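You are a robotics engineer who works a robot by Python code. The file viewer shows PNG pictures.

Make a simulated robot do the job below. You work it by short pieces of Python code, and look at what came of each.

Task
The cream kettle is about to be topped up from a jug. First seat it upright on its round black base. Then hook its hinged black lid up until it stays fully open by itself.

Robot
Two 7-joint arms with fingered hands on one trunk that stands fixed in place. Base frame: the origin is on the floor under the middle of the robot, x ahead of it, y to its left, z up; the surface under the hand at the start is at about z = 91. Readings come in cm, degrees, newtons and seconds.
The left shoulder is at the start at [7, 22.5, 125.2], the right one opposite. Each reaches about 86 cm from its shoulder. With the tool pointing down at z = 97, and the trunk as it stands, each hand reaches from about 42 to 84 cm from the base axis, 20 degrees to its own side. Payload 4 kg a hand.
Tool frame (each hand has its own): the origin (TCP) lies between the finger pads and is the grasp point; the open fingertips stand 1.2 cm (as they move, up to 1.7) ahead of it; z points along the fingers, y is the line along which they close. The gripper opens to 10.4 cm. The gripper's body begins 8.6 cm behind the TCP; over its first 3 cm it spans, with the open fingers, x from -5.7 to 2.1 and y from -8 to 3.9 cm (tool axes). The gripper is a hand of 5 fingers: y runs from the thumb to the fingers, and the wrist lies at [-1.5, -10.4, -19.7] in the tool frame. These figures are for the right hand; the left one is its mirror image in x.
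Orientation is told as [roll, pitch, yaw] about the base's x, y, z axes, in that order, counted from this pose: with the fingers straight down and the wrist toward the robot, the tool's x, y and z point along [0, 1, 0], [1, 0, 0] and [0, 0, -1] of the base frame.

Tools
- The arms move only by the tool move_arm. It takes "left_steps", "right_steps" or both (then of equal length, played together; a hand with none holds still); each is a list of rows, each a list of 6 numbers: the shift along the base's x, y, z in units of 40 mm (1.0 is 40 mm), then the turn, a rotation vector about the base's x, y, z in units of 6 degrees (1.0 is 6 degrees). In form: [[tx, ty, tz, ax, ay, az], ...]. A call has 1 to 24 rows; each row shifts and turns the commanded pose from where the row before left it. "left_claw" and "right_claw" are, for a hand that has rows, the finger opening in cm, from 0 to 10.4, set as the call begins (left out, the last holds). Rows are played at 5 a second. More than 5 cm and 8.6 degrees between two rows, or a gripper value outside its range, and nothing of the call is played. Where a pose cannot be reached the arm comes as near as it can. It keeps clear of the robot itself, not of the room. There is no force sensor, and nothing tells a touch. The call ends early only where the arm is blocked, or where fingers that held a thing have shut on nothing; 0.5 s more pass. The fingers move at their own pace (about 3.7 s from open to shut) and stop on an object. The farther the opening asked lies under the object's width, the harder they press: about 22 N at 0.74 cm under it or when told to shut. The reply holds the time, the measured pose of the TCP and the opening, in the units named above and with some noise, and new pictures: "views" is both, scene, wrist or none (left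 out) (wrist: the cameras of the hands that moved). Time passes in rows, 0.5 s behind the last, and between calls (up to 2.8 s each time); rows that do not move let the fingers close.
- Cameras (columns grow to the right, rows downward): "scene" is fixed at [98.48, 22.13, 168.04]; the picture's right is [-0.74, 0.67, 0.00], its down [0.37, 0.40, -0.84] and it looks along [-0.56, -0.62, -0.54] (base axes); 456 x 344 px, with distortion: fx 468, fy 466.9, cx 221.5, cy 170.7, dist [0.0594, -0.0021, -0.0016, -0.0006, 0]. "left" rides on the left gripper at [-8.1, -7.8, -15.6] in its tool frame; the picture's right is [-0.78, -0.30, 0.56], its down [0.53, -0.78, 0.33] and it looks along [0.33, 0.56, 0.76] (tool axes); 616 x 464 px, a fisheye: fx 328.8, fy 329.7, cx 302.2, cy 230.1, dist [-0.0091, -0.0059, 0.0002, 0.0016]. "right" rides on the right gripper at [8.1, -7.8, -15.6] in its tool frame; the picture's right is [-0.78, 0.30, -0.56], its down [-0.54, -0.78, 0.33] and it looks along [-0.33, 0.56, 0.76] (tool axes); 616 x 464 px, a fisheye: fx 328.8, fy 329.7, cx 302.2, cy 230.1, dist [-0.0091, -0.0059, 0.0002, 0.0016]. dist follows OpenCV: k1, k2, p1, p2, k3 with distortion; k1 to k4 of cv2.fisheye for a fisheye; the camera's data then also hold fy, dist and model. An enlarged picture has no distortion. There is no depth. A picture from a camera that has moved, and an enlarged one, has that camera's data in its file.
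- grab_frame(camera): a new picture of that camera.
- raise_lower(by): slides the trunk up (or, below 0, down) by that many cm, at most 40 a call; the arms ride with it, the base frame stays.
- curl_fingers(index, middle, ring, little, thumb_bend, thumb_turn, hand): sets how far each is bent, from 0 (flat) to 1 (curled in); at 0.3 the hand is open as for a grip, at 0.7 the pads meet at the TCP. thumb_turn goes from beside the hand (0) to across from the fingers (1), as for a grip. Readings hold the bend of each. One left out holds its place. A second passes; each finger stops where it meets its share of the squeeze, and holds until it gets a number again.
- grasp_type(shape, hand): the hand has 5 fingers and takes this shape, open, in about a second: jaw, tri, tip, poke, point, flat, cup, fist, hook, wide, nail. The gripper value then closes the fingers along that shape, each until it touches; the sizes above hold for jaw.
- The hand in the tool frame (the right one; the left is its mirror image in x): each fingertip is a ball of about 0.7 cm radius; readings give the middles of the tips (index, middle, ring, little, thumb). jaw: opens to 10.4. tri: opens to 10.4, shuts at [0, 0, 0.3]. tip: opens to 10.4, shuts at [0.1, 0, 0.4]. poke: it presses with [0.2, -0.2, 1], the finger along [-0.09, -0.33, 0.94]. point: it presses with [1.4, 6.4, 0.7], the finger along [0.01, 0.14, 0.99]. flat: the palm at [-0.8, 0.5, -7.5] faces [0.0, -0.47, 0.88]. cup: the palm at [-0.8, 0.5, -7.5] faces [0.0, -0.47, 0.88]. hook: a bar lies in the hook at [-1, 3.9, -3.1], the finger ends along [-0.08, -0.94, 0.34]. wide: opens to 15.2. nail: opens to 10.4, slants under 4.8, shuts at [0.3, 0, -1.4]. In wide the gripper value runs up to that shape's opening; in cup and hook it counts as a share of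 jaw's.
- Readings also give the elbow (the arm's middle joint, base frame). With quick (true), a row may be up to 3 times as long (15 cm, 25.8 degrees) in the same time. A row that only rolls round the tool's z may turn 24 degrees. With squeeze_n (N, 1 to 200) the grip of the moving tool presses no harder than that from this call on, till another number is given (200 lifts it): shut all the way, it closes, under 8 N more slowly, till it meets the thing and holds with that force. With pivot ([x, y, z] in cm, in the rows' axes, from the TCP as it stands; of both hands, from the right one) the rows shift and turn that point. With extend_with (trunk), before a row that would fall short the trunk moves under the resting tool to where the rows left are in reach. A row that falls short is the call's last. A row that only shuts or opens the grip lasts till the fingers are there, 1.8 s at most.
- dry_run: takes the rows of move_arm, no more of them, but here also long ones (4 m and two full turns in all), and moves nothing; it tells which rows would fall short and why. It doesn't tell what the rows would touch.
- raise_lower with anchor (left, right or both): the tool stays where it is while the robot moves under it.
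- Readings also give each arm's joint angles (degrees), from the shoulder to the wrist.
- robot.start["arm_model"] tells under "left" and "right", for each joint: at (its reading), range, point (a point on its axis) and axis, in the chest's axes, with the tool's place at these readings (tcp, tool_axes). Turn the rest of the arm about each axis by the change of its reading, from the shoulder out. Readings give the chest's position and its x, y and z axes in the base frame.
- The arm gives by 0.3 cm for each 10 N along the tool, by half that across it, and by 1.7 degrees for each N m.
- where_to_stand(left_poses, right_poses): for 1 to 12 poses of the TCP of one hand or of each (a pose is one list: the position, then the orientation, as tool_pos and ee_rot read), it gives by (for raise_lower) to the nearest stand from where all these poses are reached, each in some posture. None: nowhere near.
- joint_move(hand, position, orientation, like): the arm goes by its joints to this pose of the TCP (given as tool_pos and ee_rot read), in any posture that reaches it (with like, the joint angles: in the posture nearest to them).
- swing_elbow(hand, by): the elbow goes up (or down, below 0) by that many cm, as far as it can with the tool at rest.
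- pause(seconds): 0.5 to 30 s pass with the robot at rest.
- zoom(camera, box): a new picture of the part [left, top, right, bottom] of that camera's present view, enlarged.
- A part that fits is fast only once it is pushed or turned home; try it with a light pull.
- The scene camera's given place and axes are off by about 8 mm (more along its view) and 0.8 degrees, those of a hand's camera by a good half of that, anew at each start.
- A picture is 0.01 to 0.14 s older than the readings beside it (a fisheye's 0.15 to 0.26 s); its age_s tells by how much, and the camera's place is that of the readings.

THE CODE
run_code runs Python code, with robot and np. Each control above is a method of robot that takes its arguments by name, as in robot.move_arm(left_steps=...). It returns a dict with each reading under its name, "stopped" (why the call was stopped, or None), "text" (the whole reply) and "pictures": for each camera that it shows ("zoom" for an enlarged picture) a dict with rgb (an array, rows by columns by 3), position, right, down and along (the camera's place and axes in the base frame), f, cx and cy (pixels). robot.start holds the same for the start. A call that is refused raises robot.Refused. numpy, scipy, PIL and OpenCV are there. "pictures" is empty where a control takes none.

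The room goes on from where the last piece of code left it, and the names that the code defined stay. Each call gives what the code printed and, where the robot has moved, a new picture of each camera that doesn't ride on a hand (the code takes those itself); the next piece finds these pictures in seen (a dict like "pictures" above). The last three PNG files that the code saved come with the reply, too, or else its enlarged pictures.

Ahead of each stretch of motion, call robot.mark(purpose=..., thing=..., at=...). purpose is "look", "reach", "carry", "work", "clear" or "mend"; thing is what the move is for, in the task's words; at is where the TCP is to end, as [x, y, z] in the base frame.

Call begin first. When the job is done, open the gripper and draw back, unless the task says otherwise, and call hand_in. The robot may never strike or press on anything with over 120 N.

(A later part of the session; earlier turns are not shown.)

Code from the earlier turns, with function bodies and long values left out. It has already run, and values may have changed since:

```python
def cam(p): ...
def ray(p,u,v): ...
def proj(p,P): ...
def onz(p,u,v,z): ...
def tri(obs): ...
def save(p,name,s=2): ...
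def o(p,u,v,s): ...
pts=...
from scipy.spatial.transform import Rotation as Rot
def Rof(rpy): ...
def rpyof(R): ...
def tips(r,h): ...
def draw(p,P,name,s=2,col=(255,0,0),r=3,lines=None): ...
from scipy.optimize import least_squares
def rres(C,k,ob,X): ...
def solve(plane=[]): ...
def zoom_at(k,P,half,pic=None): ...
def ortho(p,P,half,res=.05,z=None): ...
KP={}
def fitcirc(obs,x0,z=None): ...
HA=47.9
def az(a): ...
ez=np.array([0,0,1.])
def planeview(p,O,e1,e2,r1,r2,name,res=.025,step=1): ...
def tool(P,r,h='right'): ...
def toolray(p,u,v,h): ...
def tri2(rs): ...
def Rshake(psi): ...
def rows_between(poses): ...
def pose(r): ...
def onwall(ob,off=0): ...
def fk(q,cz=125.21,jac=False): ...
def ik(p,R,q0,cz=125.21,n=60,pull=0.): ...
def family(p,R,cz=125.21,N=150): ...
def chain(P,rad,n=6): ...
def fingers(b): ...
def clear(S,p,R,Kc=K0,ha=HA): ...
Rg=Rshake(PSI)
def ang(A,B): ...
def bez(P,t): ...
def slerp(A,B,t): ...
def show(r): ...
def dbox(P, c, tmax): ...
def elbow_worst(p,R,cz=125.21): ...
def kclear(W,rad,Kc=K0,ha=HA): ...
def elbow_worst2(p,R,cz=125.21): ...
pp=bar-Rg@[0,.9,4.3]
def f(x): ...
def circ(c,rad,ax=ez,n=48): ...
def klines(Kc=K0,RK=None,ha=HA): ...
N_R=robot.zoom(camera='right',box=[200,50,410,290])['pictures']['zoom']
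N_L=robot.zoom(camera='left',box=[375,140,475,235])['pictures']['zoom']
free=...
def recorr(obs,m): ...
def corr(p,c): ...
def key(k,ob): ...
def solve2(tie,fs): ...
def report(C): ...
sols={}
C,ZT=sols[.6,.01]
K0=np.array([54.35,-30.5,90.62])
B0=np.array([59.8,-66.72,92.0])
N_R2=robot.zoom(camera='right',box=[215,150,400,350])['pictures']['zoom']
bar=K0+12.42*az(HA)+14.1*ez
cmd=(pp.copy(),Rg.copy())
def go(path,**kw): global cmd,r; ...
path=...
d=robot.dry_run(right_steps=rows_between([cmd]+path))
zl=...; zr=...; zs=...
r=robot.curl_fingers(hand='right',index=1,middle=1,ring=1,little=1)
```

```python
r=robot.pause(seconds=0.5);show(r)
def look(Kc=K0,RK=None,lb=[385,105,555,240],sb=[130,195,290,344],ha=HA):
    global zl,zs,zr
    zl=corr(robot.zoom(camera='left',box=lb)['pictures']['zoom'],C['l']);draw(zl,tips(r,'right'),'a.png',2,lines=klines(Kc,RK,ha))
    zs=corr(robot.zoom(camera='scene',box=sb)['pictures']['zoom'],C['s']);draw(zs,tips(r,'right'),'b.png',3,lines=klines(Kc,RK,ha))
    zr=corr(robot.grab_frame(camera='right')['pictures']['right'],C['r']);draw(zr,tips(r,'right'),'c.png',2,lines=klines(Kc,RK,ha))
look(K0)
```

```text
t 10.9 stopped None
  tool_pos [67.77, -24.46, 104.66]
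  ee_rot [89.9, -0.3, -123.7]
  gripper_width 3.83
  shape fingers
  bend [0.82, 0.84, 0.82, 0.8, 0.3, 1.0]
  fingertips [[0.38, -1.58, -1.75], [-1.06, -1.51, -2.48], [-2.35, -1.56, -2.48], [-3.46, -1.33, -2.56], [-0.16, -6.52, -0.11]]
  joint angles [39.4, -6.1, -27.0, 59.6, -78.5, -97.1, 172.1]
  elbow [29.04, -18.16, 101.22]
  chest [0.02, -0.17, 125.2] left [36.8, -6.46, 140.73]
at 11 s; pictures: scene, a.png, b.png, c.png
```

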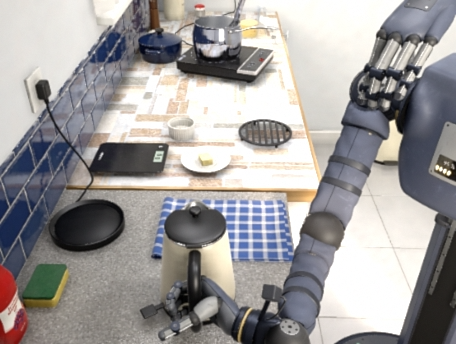

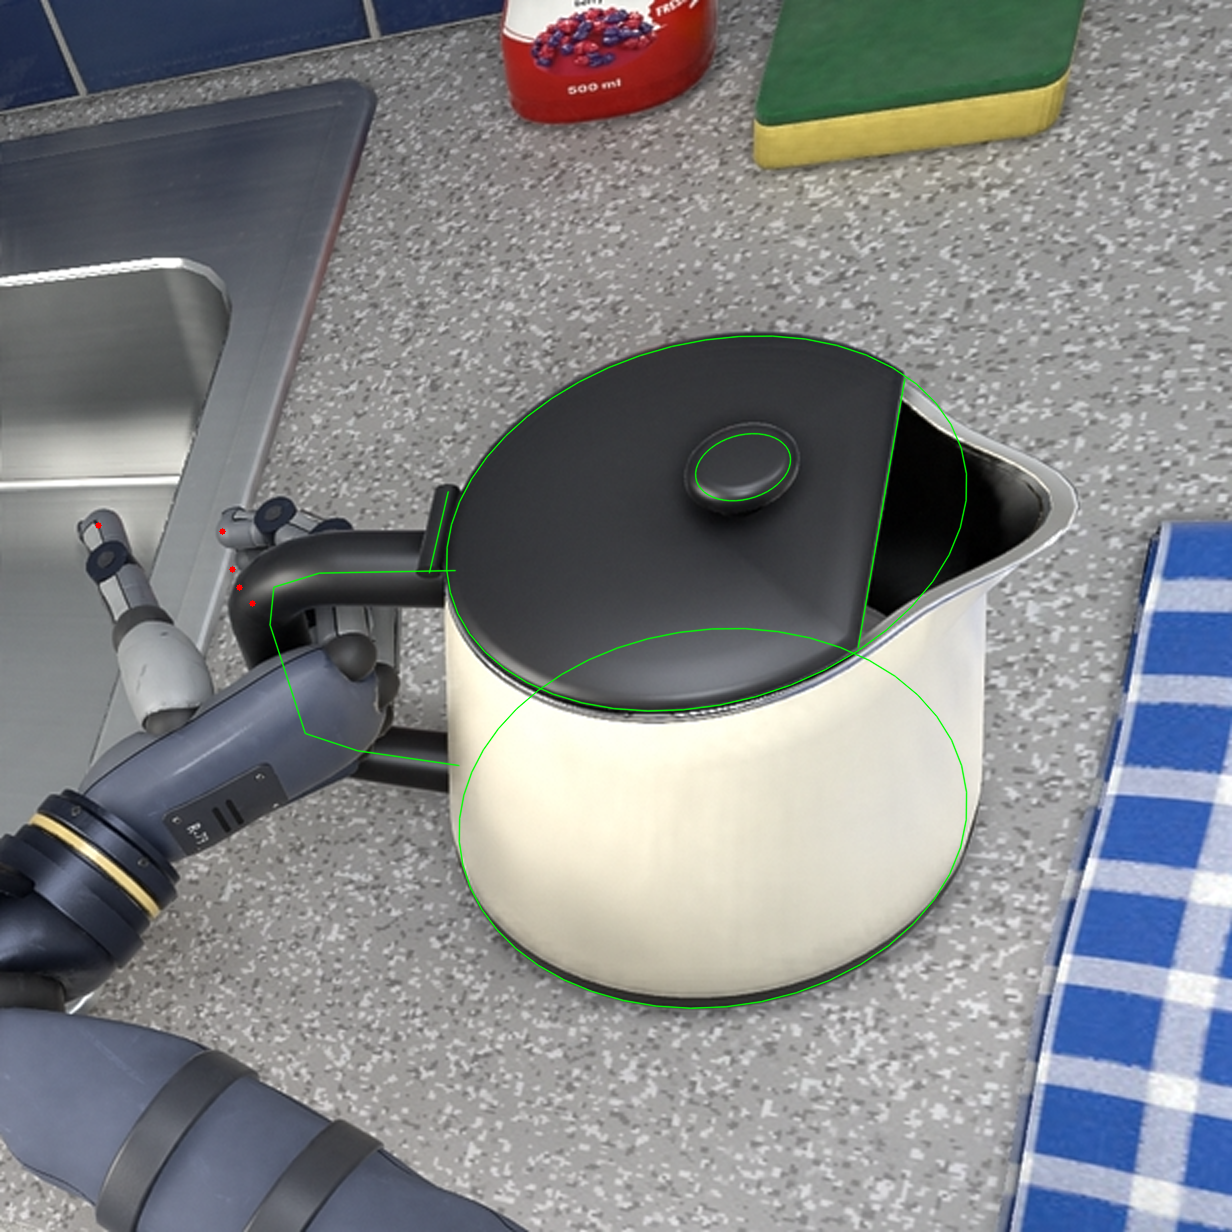

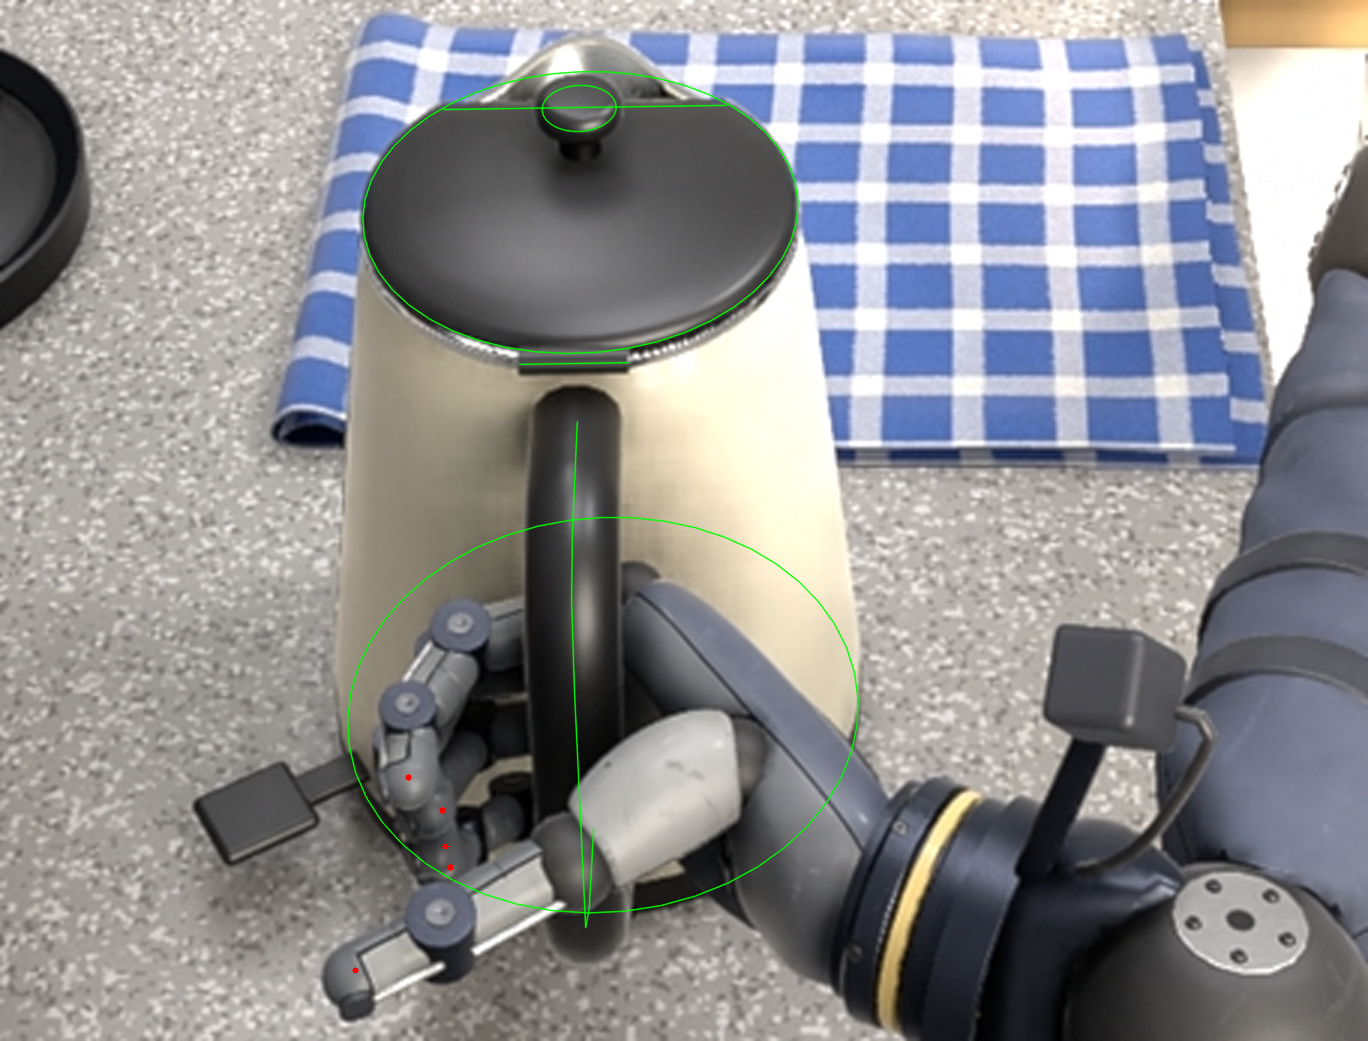

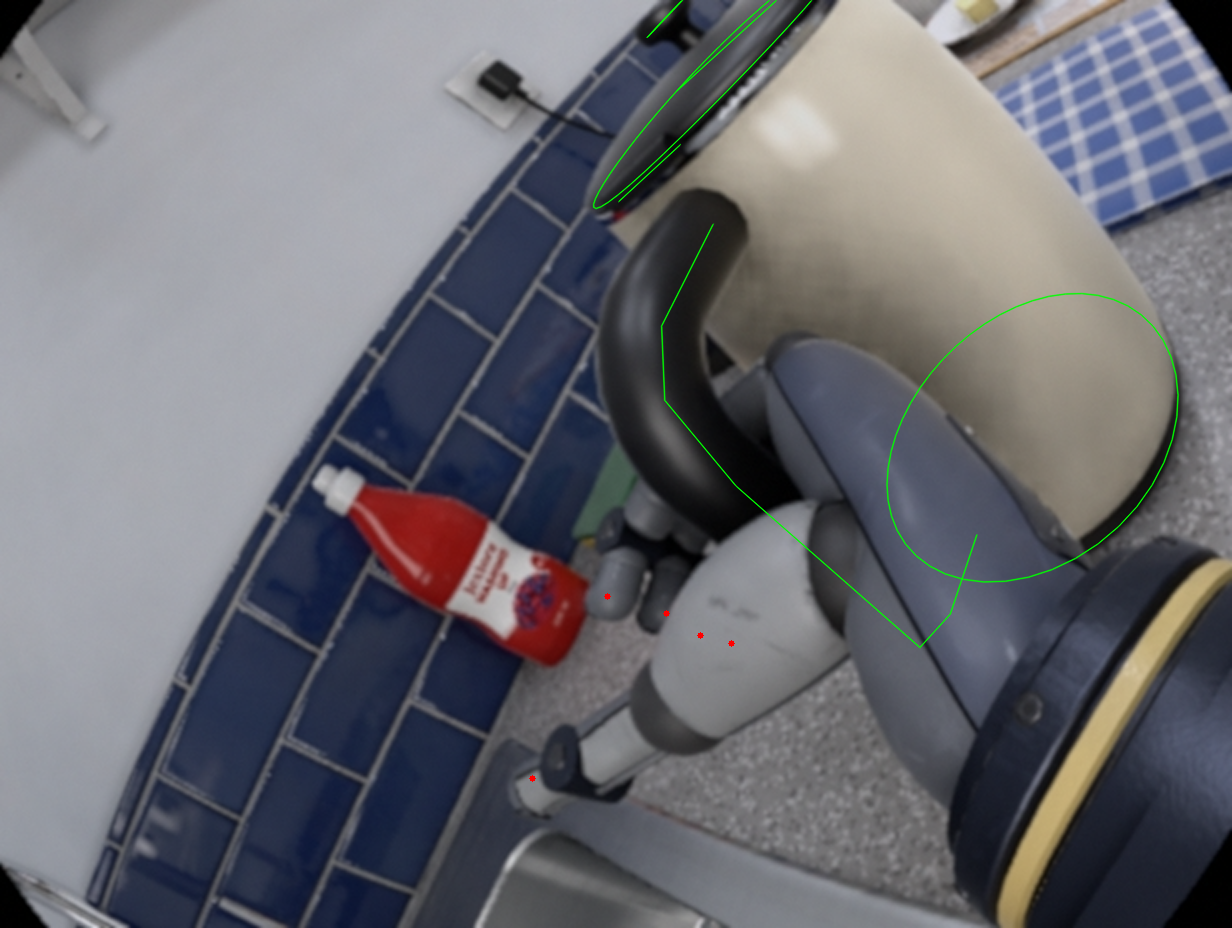

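```python
r=robot.pause(seconds=0.8);show(r)
zs=corr(robot.zoom(camera='scene',box=[150,240,260,330])['pictures']['zoom'],C['s']);draw(zs,tips(r,'right'),'b.png',3,lines=klines(K0))
```

```text
t 11.7 stopped None
  tool_pos [67.78, -24.46, 104.67]
  ee_rot [90.0, -0.2, -123.5]
  gripper_width 4.07
  shape fingers
  bend [0.86, 0.92, 0.9, 0.81, 0.33, 1.0]
  fingertips [[0.41, -1.8, -2.97], [-0.91, -1.92, -4.08], [-2.35, -2.26, -4.33], [-3.42, -1.37, -2.78], [-0.16, -6.52, -0.11]]
  joint angles [39.3, -6.0, -27.0, 59.7, -78.5, -96.9, 172.0]
  elbow [29.19, -18.15, 101.19]
  chest [0.02, -0.17, 125.2] left [36.76, -6.44, 140.84]
at 12 s; pictures: scene, b.png
```

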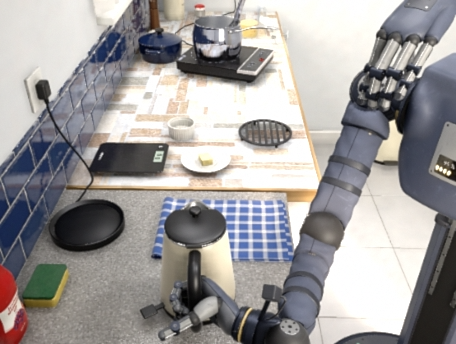

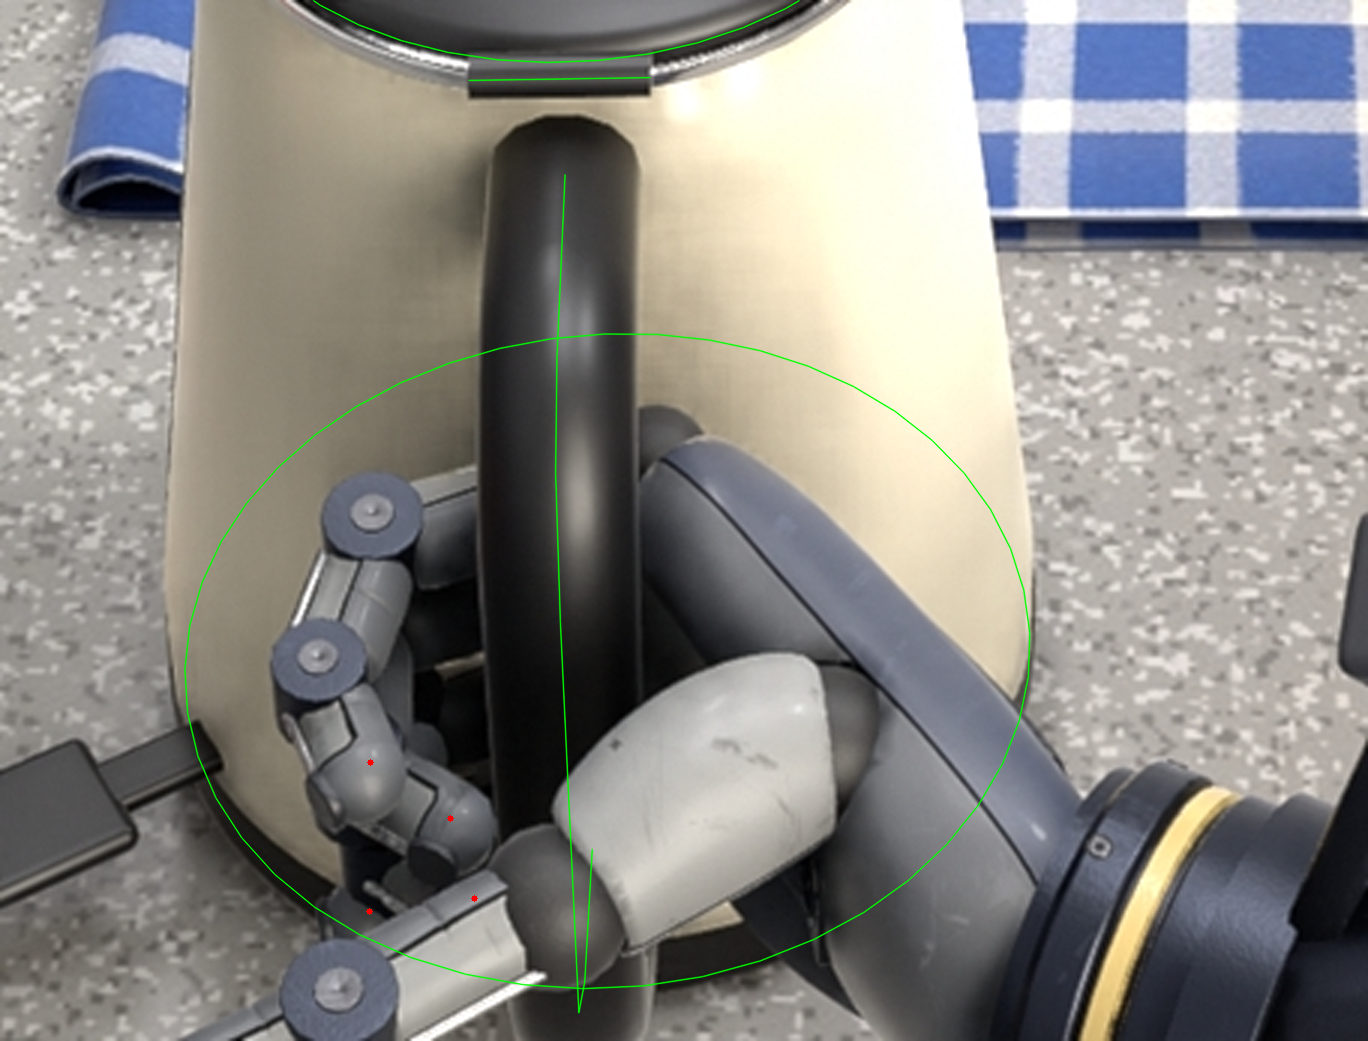

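```python
r=robot.pause(seconds=1.0);show(r)
look(K0,lb=[400,115,490,200],sb=[150,240,260,330])
```

```text
t 12.7 stopped None
  tool_pos [67.81, -24.43, 104.64]
  ee_rot [90.0, -0.2, -123.5]
  gripper_width 4.9
  shape fingers
  bend [0.91, 0.96, 0.95, 0.81, 0.33, 1.0]
  fingertips [[0.48, -1.6, -4.09], [-0.98, -1.34, -5.17], [-2.37, -1.81, -5.36], [-3.31, -1.3, -2.7], [-0.16, -6.52, -0.11]]
  joint angles [39.4, -6.0, -27.0, 59.6, -78.6, -97.0, 172.1]
  elbow [29.19, -18.15, 101.19]
  chest [0.04, -0.16, 125.2] left [36.79, -6.42, 140.83]
at 13 s; pictures: scene, a.png, b.png, c.png
```

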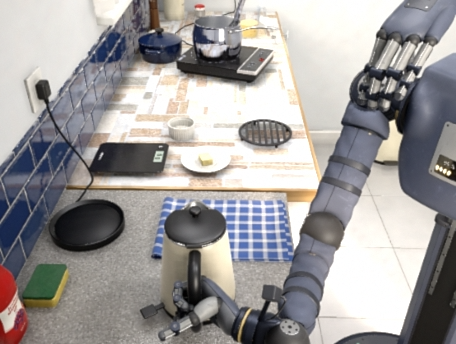

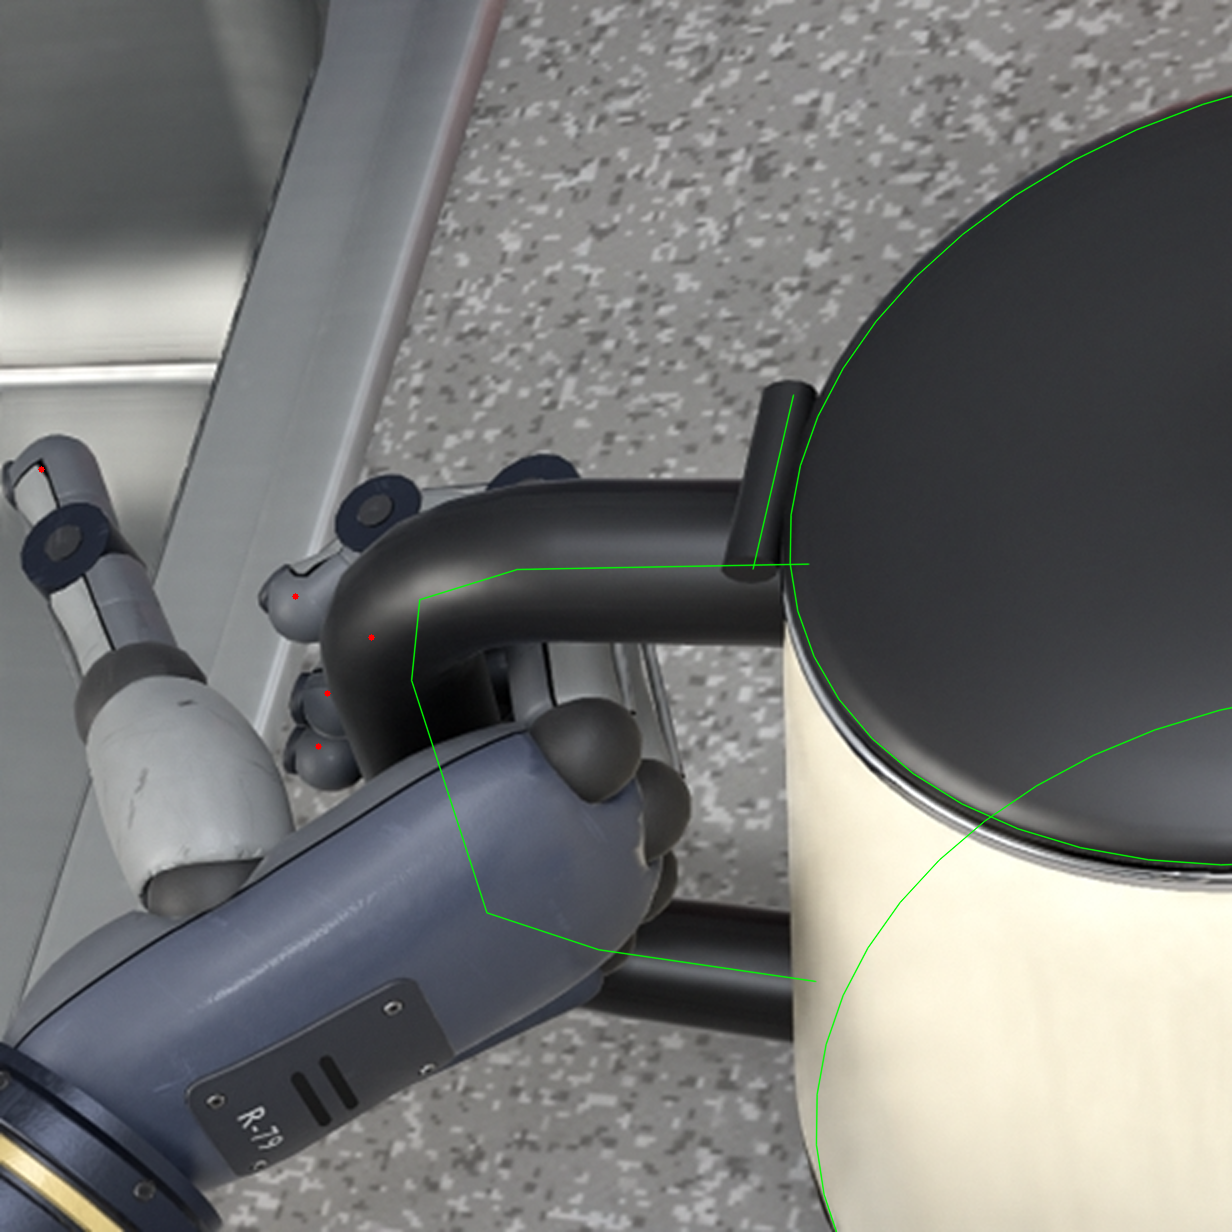

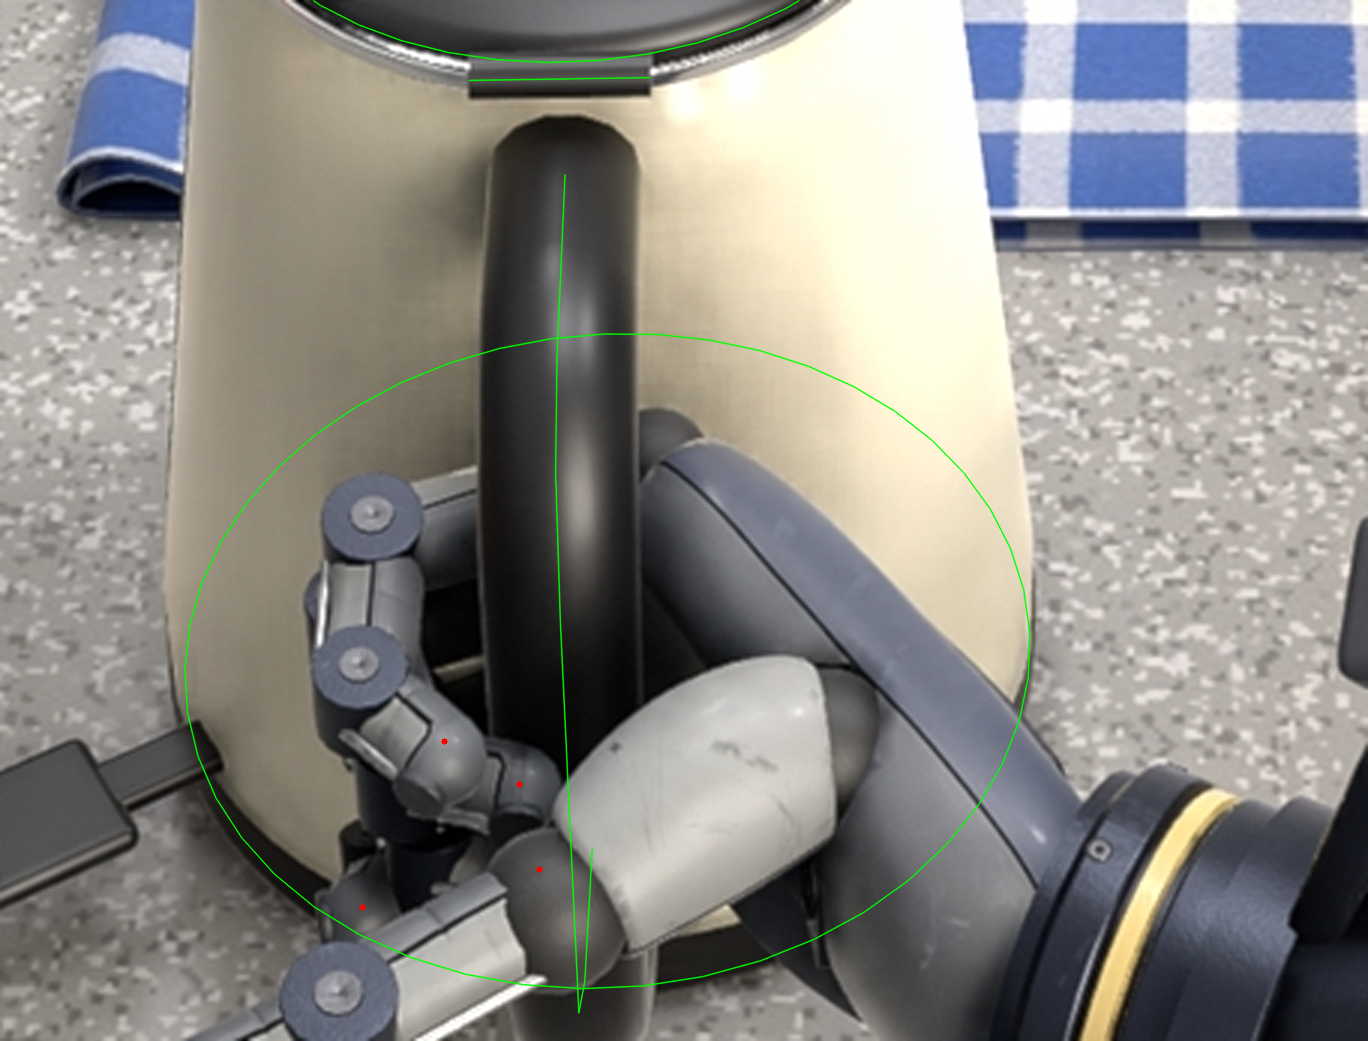

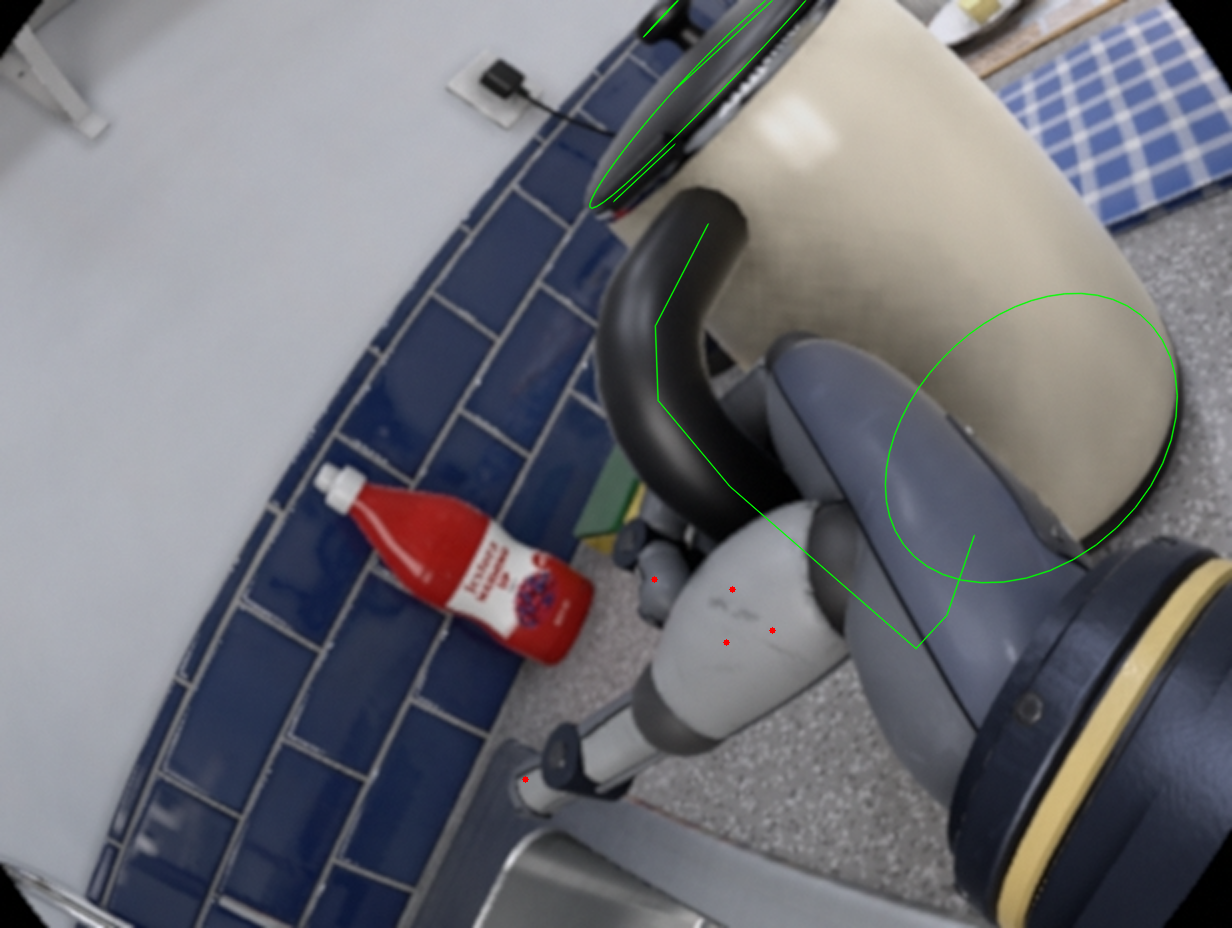

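```python
def rot(axis,deg): return Rot.from_rotvec(np.array(axis,float)/np.linalg.norm(axis)*np.radians(deg)).as_matrix()
pg=cmd[0].copy();sA=az(HA-90)
piv=K0+10.5*az(HA)+16.3*ez
def about(p,R,piv,M,shift=0): return (piv+M@(p-piv)+shift,M@R)
print('kettle centre rises with',(rot(sA,-10)@(K0-piv)-(K0-piv)))
for tilt in(0,10,20):
    a=about(pg,Rg,piv,rot(sA,-tilt),5*ez);b=about(*a,K0,rot(ez,15),B0-K0);c=(b[0]-5*ez,b[1])
    print(tilt,robot.dry_run(right_steps=rows_between([cmd,a,b,c]))['text'].split('\n')[0])
path=[about(pg,Rg,piv,rot(sA,-3*t),3.0*t*ez) for t in(.1,.22,.38,.55,.72,.88,1)]
d=robot.dry_run(right_steps=rows_between([cmd]+path))['text'];print(d)
if 'every row is in reach' in d:
    robot.mark(purpose='carry',thing='the cream kettle',at=[float(v) for v in path[-1][0]])
    go(path);look(K0+3*ez,lb=[385,95,565,245],sb=[125,180,290,344])
```

```text
kettle centre rises with [-1.79 -1.98  2.07]
0 every row is in reach
10 every row is in reach
20 every row is in reach
every row is in reach
right fingertips at the last pose, as now bent (base frame): [[65.2, -20.7, 107.9], [64.1, -20.4, 106.5], [64.2, -20.0, 105.1], [66.1, -21.9, 104.2], [71.3, -18.9, 107.1]]
t 14.6 stopped None
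  tool_pos [67.77, -24.57, 107.22]
  ee_rot [90.9, -0.9, -124.0]
  gripper_width 6.64
  shape fingers
  bend [0.99, 0.99, 0.98, 0.81, 0.33, 1.0]
  fingertips [[0.48, -0.56, -5.63], [-0.99, -0.91, -5.56], [-2.47, -1.41, -6.22], [-3.17, -1.38, -2.74], [-0.37, -6.61, -0.13]]
  joint angles [43.0, -1.3, -35.4, 62.7, -70.9, -102.7, 169.7]
  elbow [30.53, -20.91, 102.4]
  chest [0.28, -0.06, 125.17] left [36.94, -6.49, 140.7]
  err [ 0.11 -0.15 -0.34] 2.46
at 15 s; pictures: scene, a.png, b.png, c.png
```

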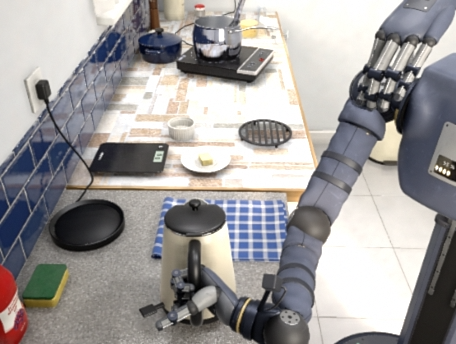

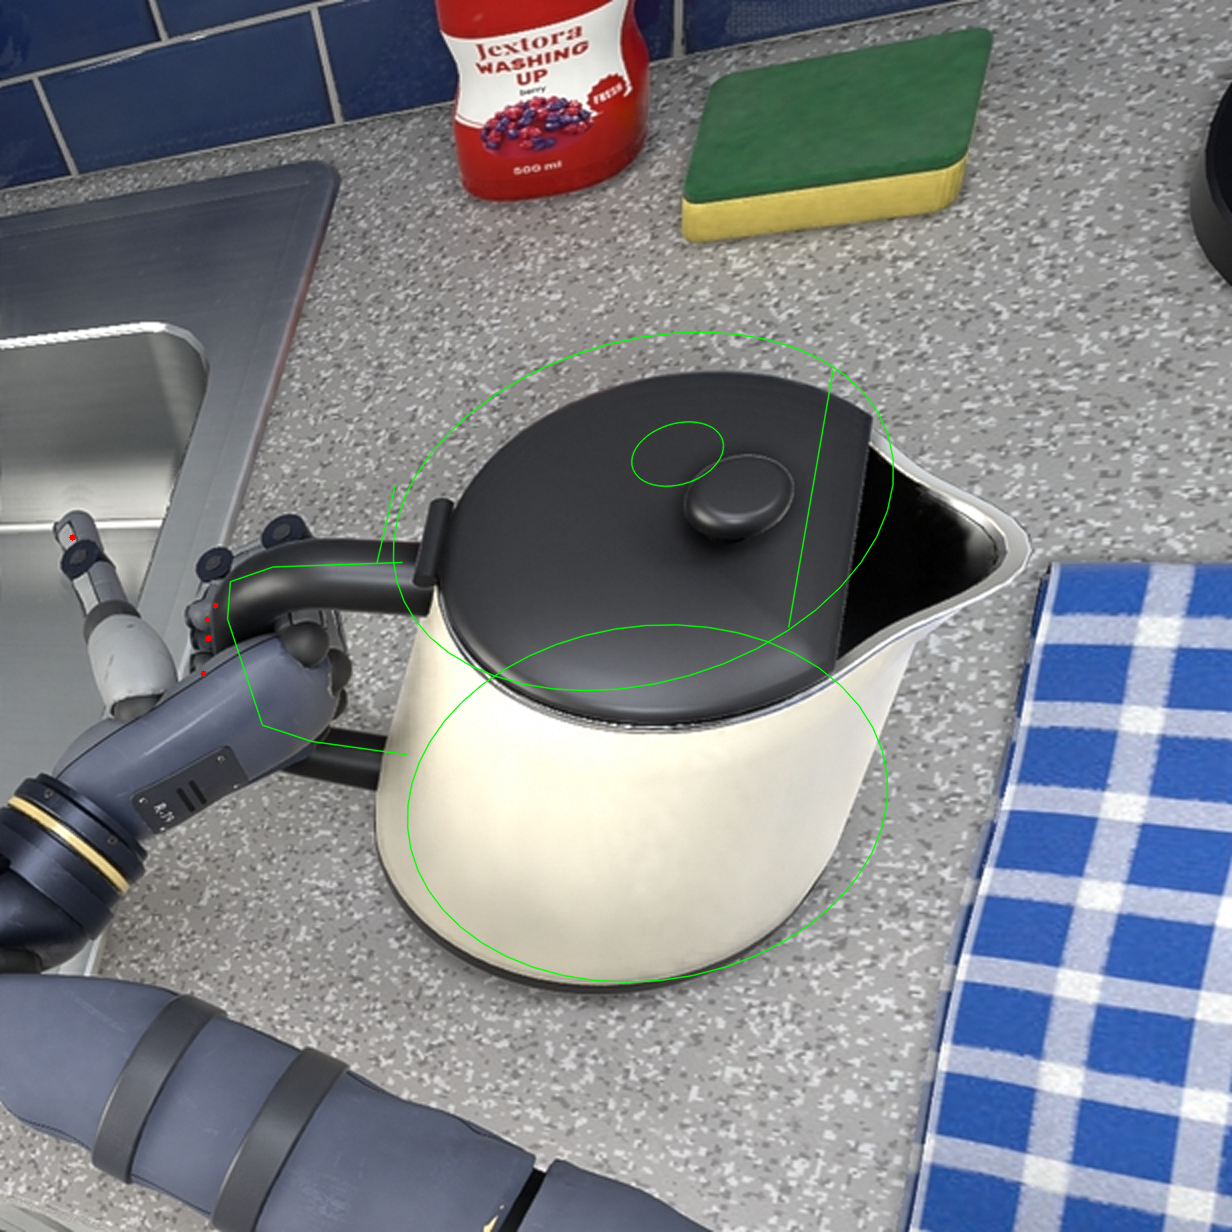

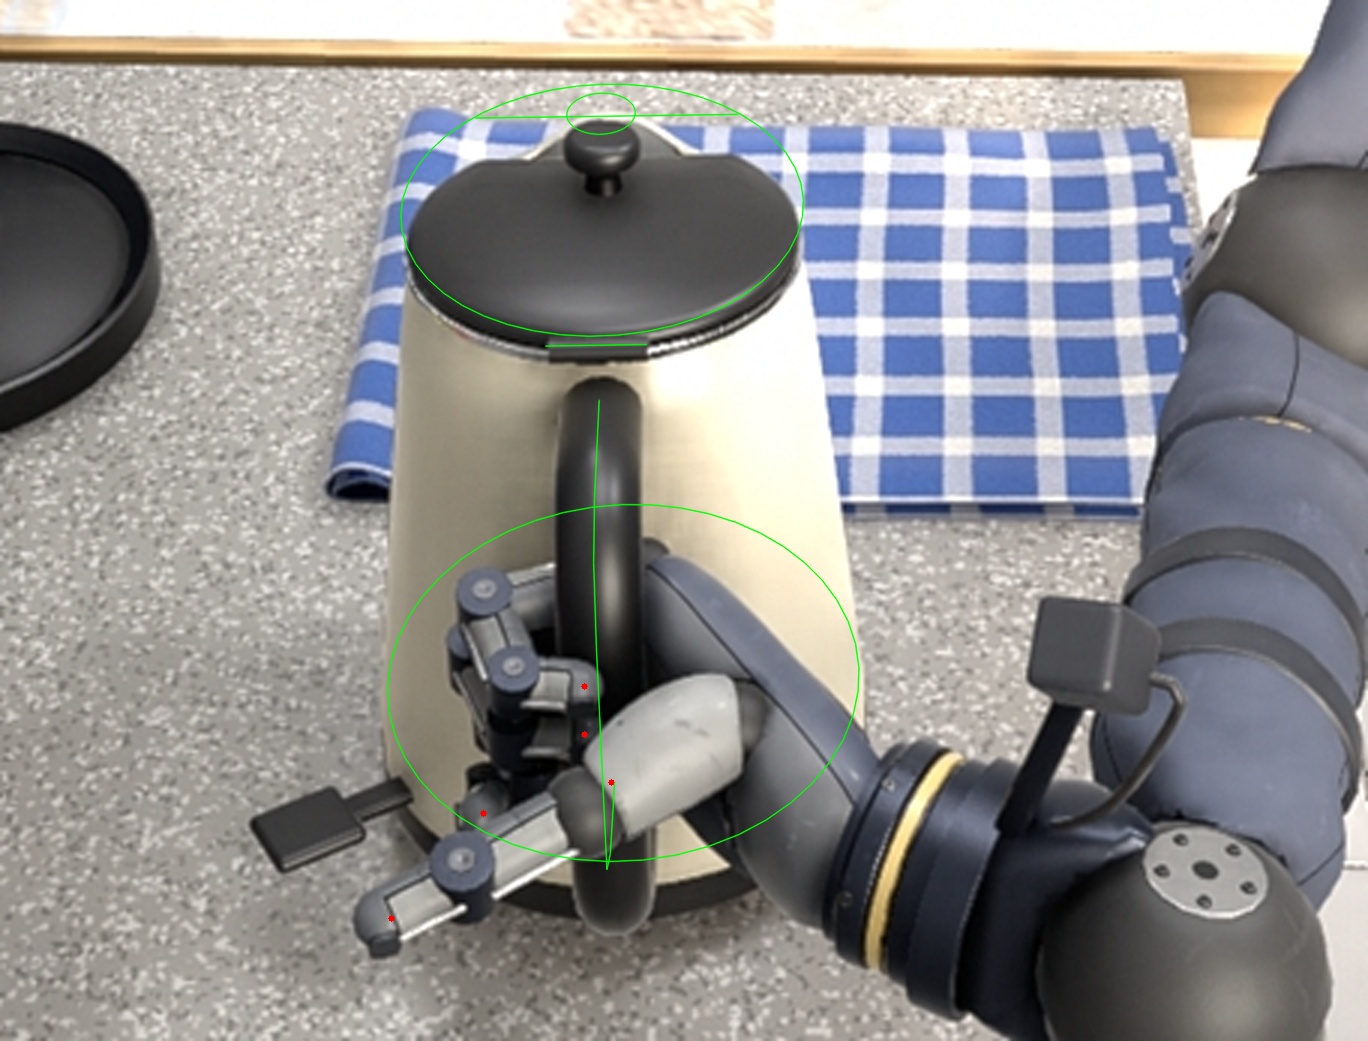

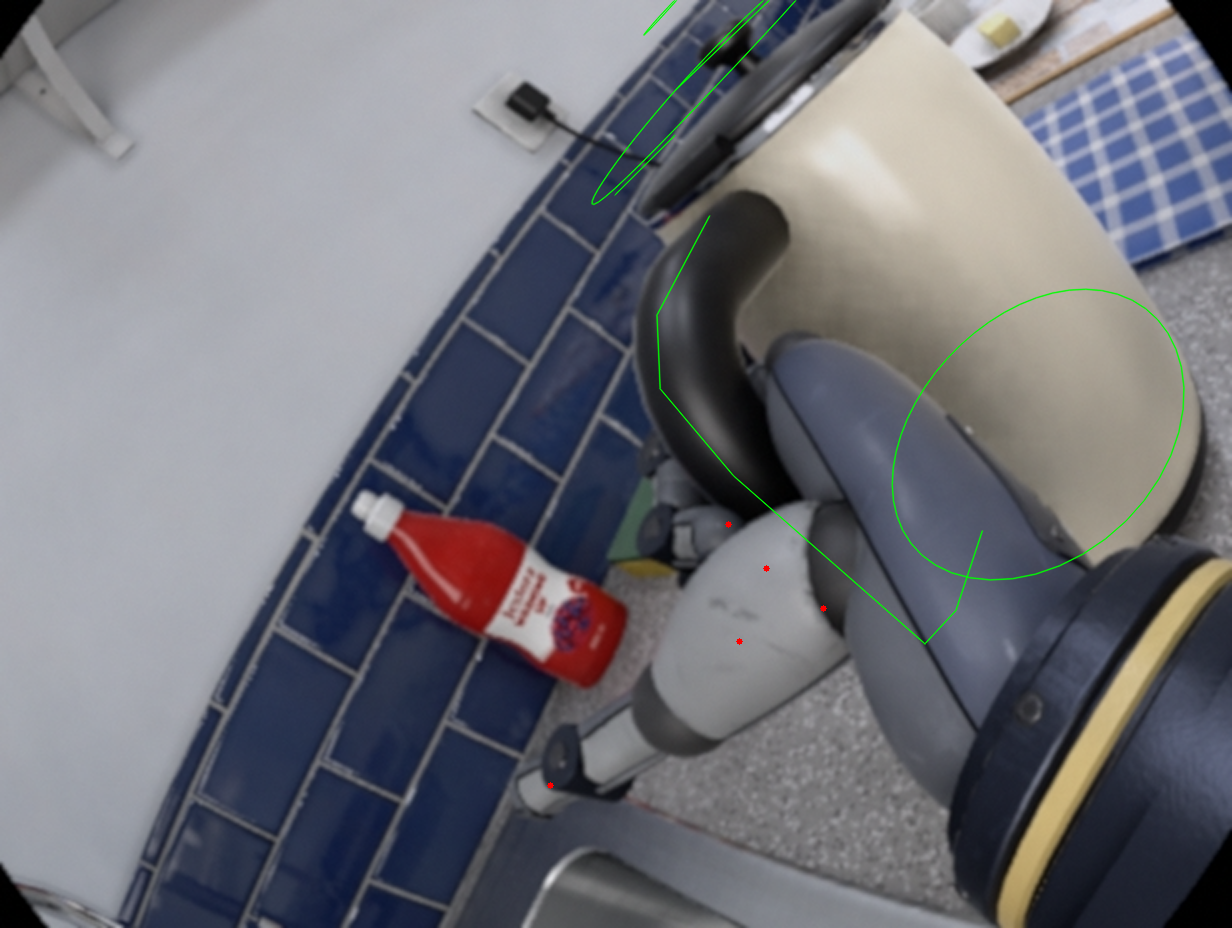

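```python
RK0=rot(ez,HA)
KM={k:(KP[k]-K0)@RK0 for k in pts};print(KM)
def fitK(obs,circs=[],K=K0,RK=RK0,prior=None):
    def f(x):
        R=Rot.from_rotvec(x[3:],degrees=True).as_matrix()@RK;t=K+x[:3];res=[]
        for k,ob in obs:
            oo,d=ray(*ob);res+=list(np.cross(t+R@KM[k]-oo,d))
        for (h,rad),ob in circs:
            oo,d=ray(*ob);oo=(oo-t)@R;d=d@R;P=oo+d*(h-oo[2])/d[2];res.append((np.hypot(*P[:2])-rad)*.8)
        return res
    s=least_squares(f,np.zeros(6));R=Rot.from_rotvec(s.x[3:],degrees=True).as_matrix()@RK;t=K+s.x[:3]
    tilt=np.degrees(np.arccos(R[2,2]))
    print('K',t,'tilt',round(tilt,2),'toward',round(np.degrees(np.arctan2(R[1,2],R[0,2]))),'yaw',round(np.degrees(np.arctan2(R[1,0],R[0,0])),1),'lowest',round(t[2]-7.8*np.sin(np.radians(tilt)),2),'res',np.abs(s.fun).max().round(2))
    return t,R
BOT=(.37,7.89)
obs=[(k,o(zl,*q,2)) for k,q in dict(knob=(741,488),A=(835,672),B=(871,417),h1=(425,579),h2=(441,504),sp=(1031,552)).items()]+[(k,o(zs,*q,3)) for k,q in dict(knob=(602,139),A=(736,155),B=(474,160),h1=(649,350),h2=(549,352)).items()]
cs=[(BOT,o(zl,*q,2)) for q in[(410,920),(480,968),(590,994),(690,980),(760,942)]]+[(BOT,o(zs,*q,3)) for q in[(545,912),(690,913),(745,895),(410,840)]]
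K1,RK1=fitK(obs,cs)
pm_,Rm_=pose(r)
for h in(16,14.5,12,10,8): print(h,((K1+RK1@[12.42+(14.1-h)*.05,0,h])-pm_)@Rm_, 'body',((K1+RK1@[7.85-.096*h,0,h])-pm_)@Rm_)
```

```text
{'knob': array([-1.26,  0.05, 22.56]), 'A': array([-4.24,  4.02, 20.1 ]), 'B': array([-4.19, -4.07, 20.12]), 'h1': array([ 6.25,  1.39, 19.91]), 'h2': array([ 6.23, -1.43, 19.92]), 'sp': array([-7.99, -0.08, 19.58])}
K [ 55.43 -29.42  91.7 ] tilt 7.72 toward -132 yaw 48.5 lowest 90.66 res 0.11
16 [ 2.08  0.97 -6.19] body [ 1.19  6.86 -6.98]
14.5 [ 0.6   0.67 -6.18] body [-0.27  6.5  -6.96]
12 [-1.85  0.18 -6.15] body [-2.71  5.89 -6.92]
10 [-3.81 -0.22 -6.14] body [-4.66  5.4  -6.89]
8 [-5.78 -0.61 -6.12] body [-6.61  4.92 -6.86]
at 15 s; pictures: none, as the robot has not moved
```

```python
E=K1+RK1@[-7.8,0,0];a0=cmd
path=[about(*a0,E,rot(sA,-9.5*t),5.0*t*ez) for t in(.08,.2,.34,.48,.62,.76,.9,1)]
d=robot.dry_run(right_steps=rows_between([cmd]+path))['text'];print(d)
if 'every row is in reach' in d:
    robot.mark(purpose='carry',thing='the cream kettle',at=[float(v) for v in path[-1][0]])
    go(path);K2,RK2=about(K1,RK1,E,rot(sA,-7.7),4.5*ez);look(K2,RK2,lb=[385,85,565,235],sb=[125,175,290,340])
```

```text
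every row is in reach
right fingertips at the last pose, as now bent (base frame): [[65.2, -18.8, 109.6], [65.1, -18.8, 108.0], [64.8, -18.3, 106.5], [67.4, -20.3, 105.7], [72.8, -17.1, 107.2]]
t 17.4 stopped None
  tool_pos [69.32, -22.5, 109.07]
  ee_rot [88.1, -12.1, -123.4]
  gripper_width 6.67
  shape fingers
  bend [0.99, 0.99, 0.97, 0.82, 0.3, 1.0]
  fingertips [[0.54, -0.7, -5.73], [-1.08, -0.95, -5.61], [-2.48, -1.48, -5.87], [-3.17, -1.38, -2.74], [-0.79, -6.55, -0.11]]
  joint angles [47.8, -1.6, -41.4, 57.7, -69.2, -104.5, 160.5]
  elbow [32.61, -20.35, 103.88]
  chest [0.29, -0.07, 125.14] left [36.94, -6.51, 140.68]
  err [-0.03  0.05 -0.02] 0.48
at 17 s; pictures: scene, a.png, b.png, c.png
```

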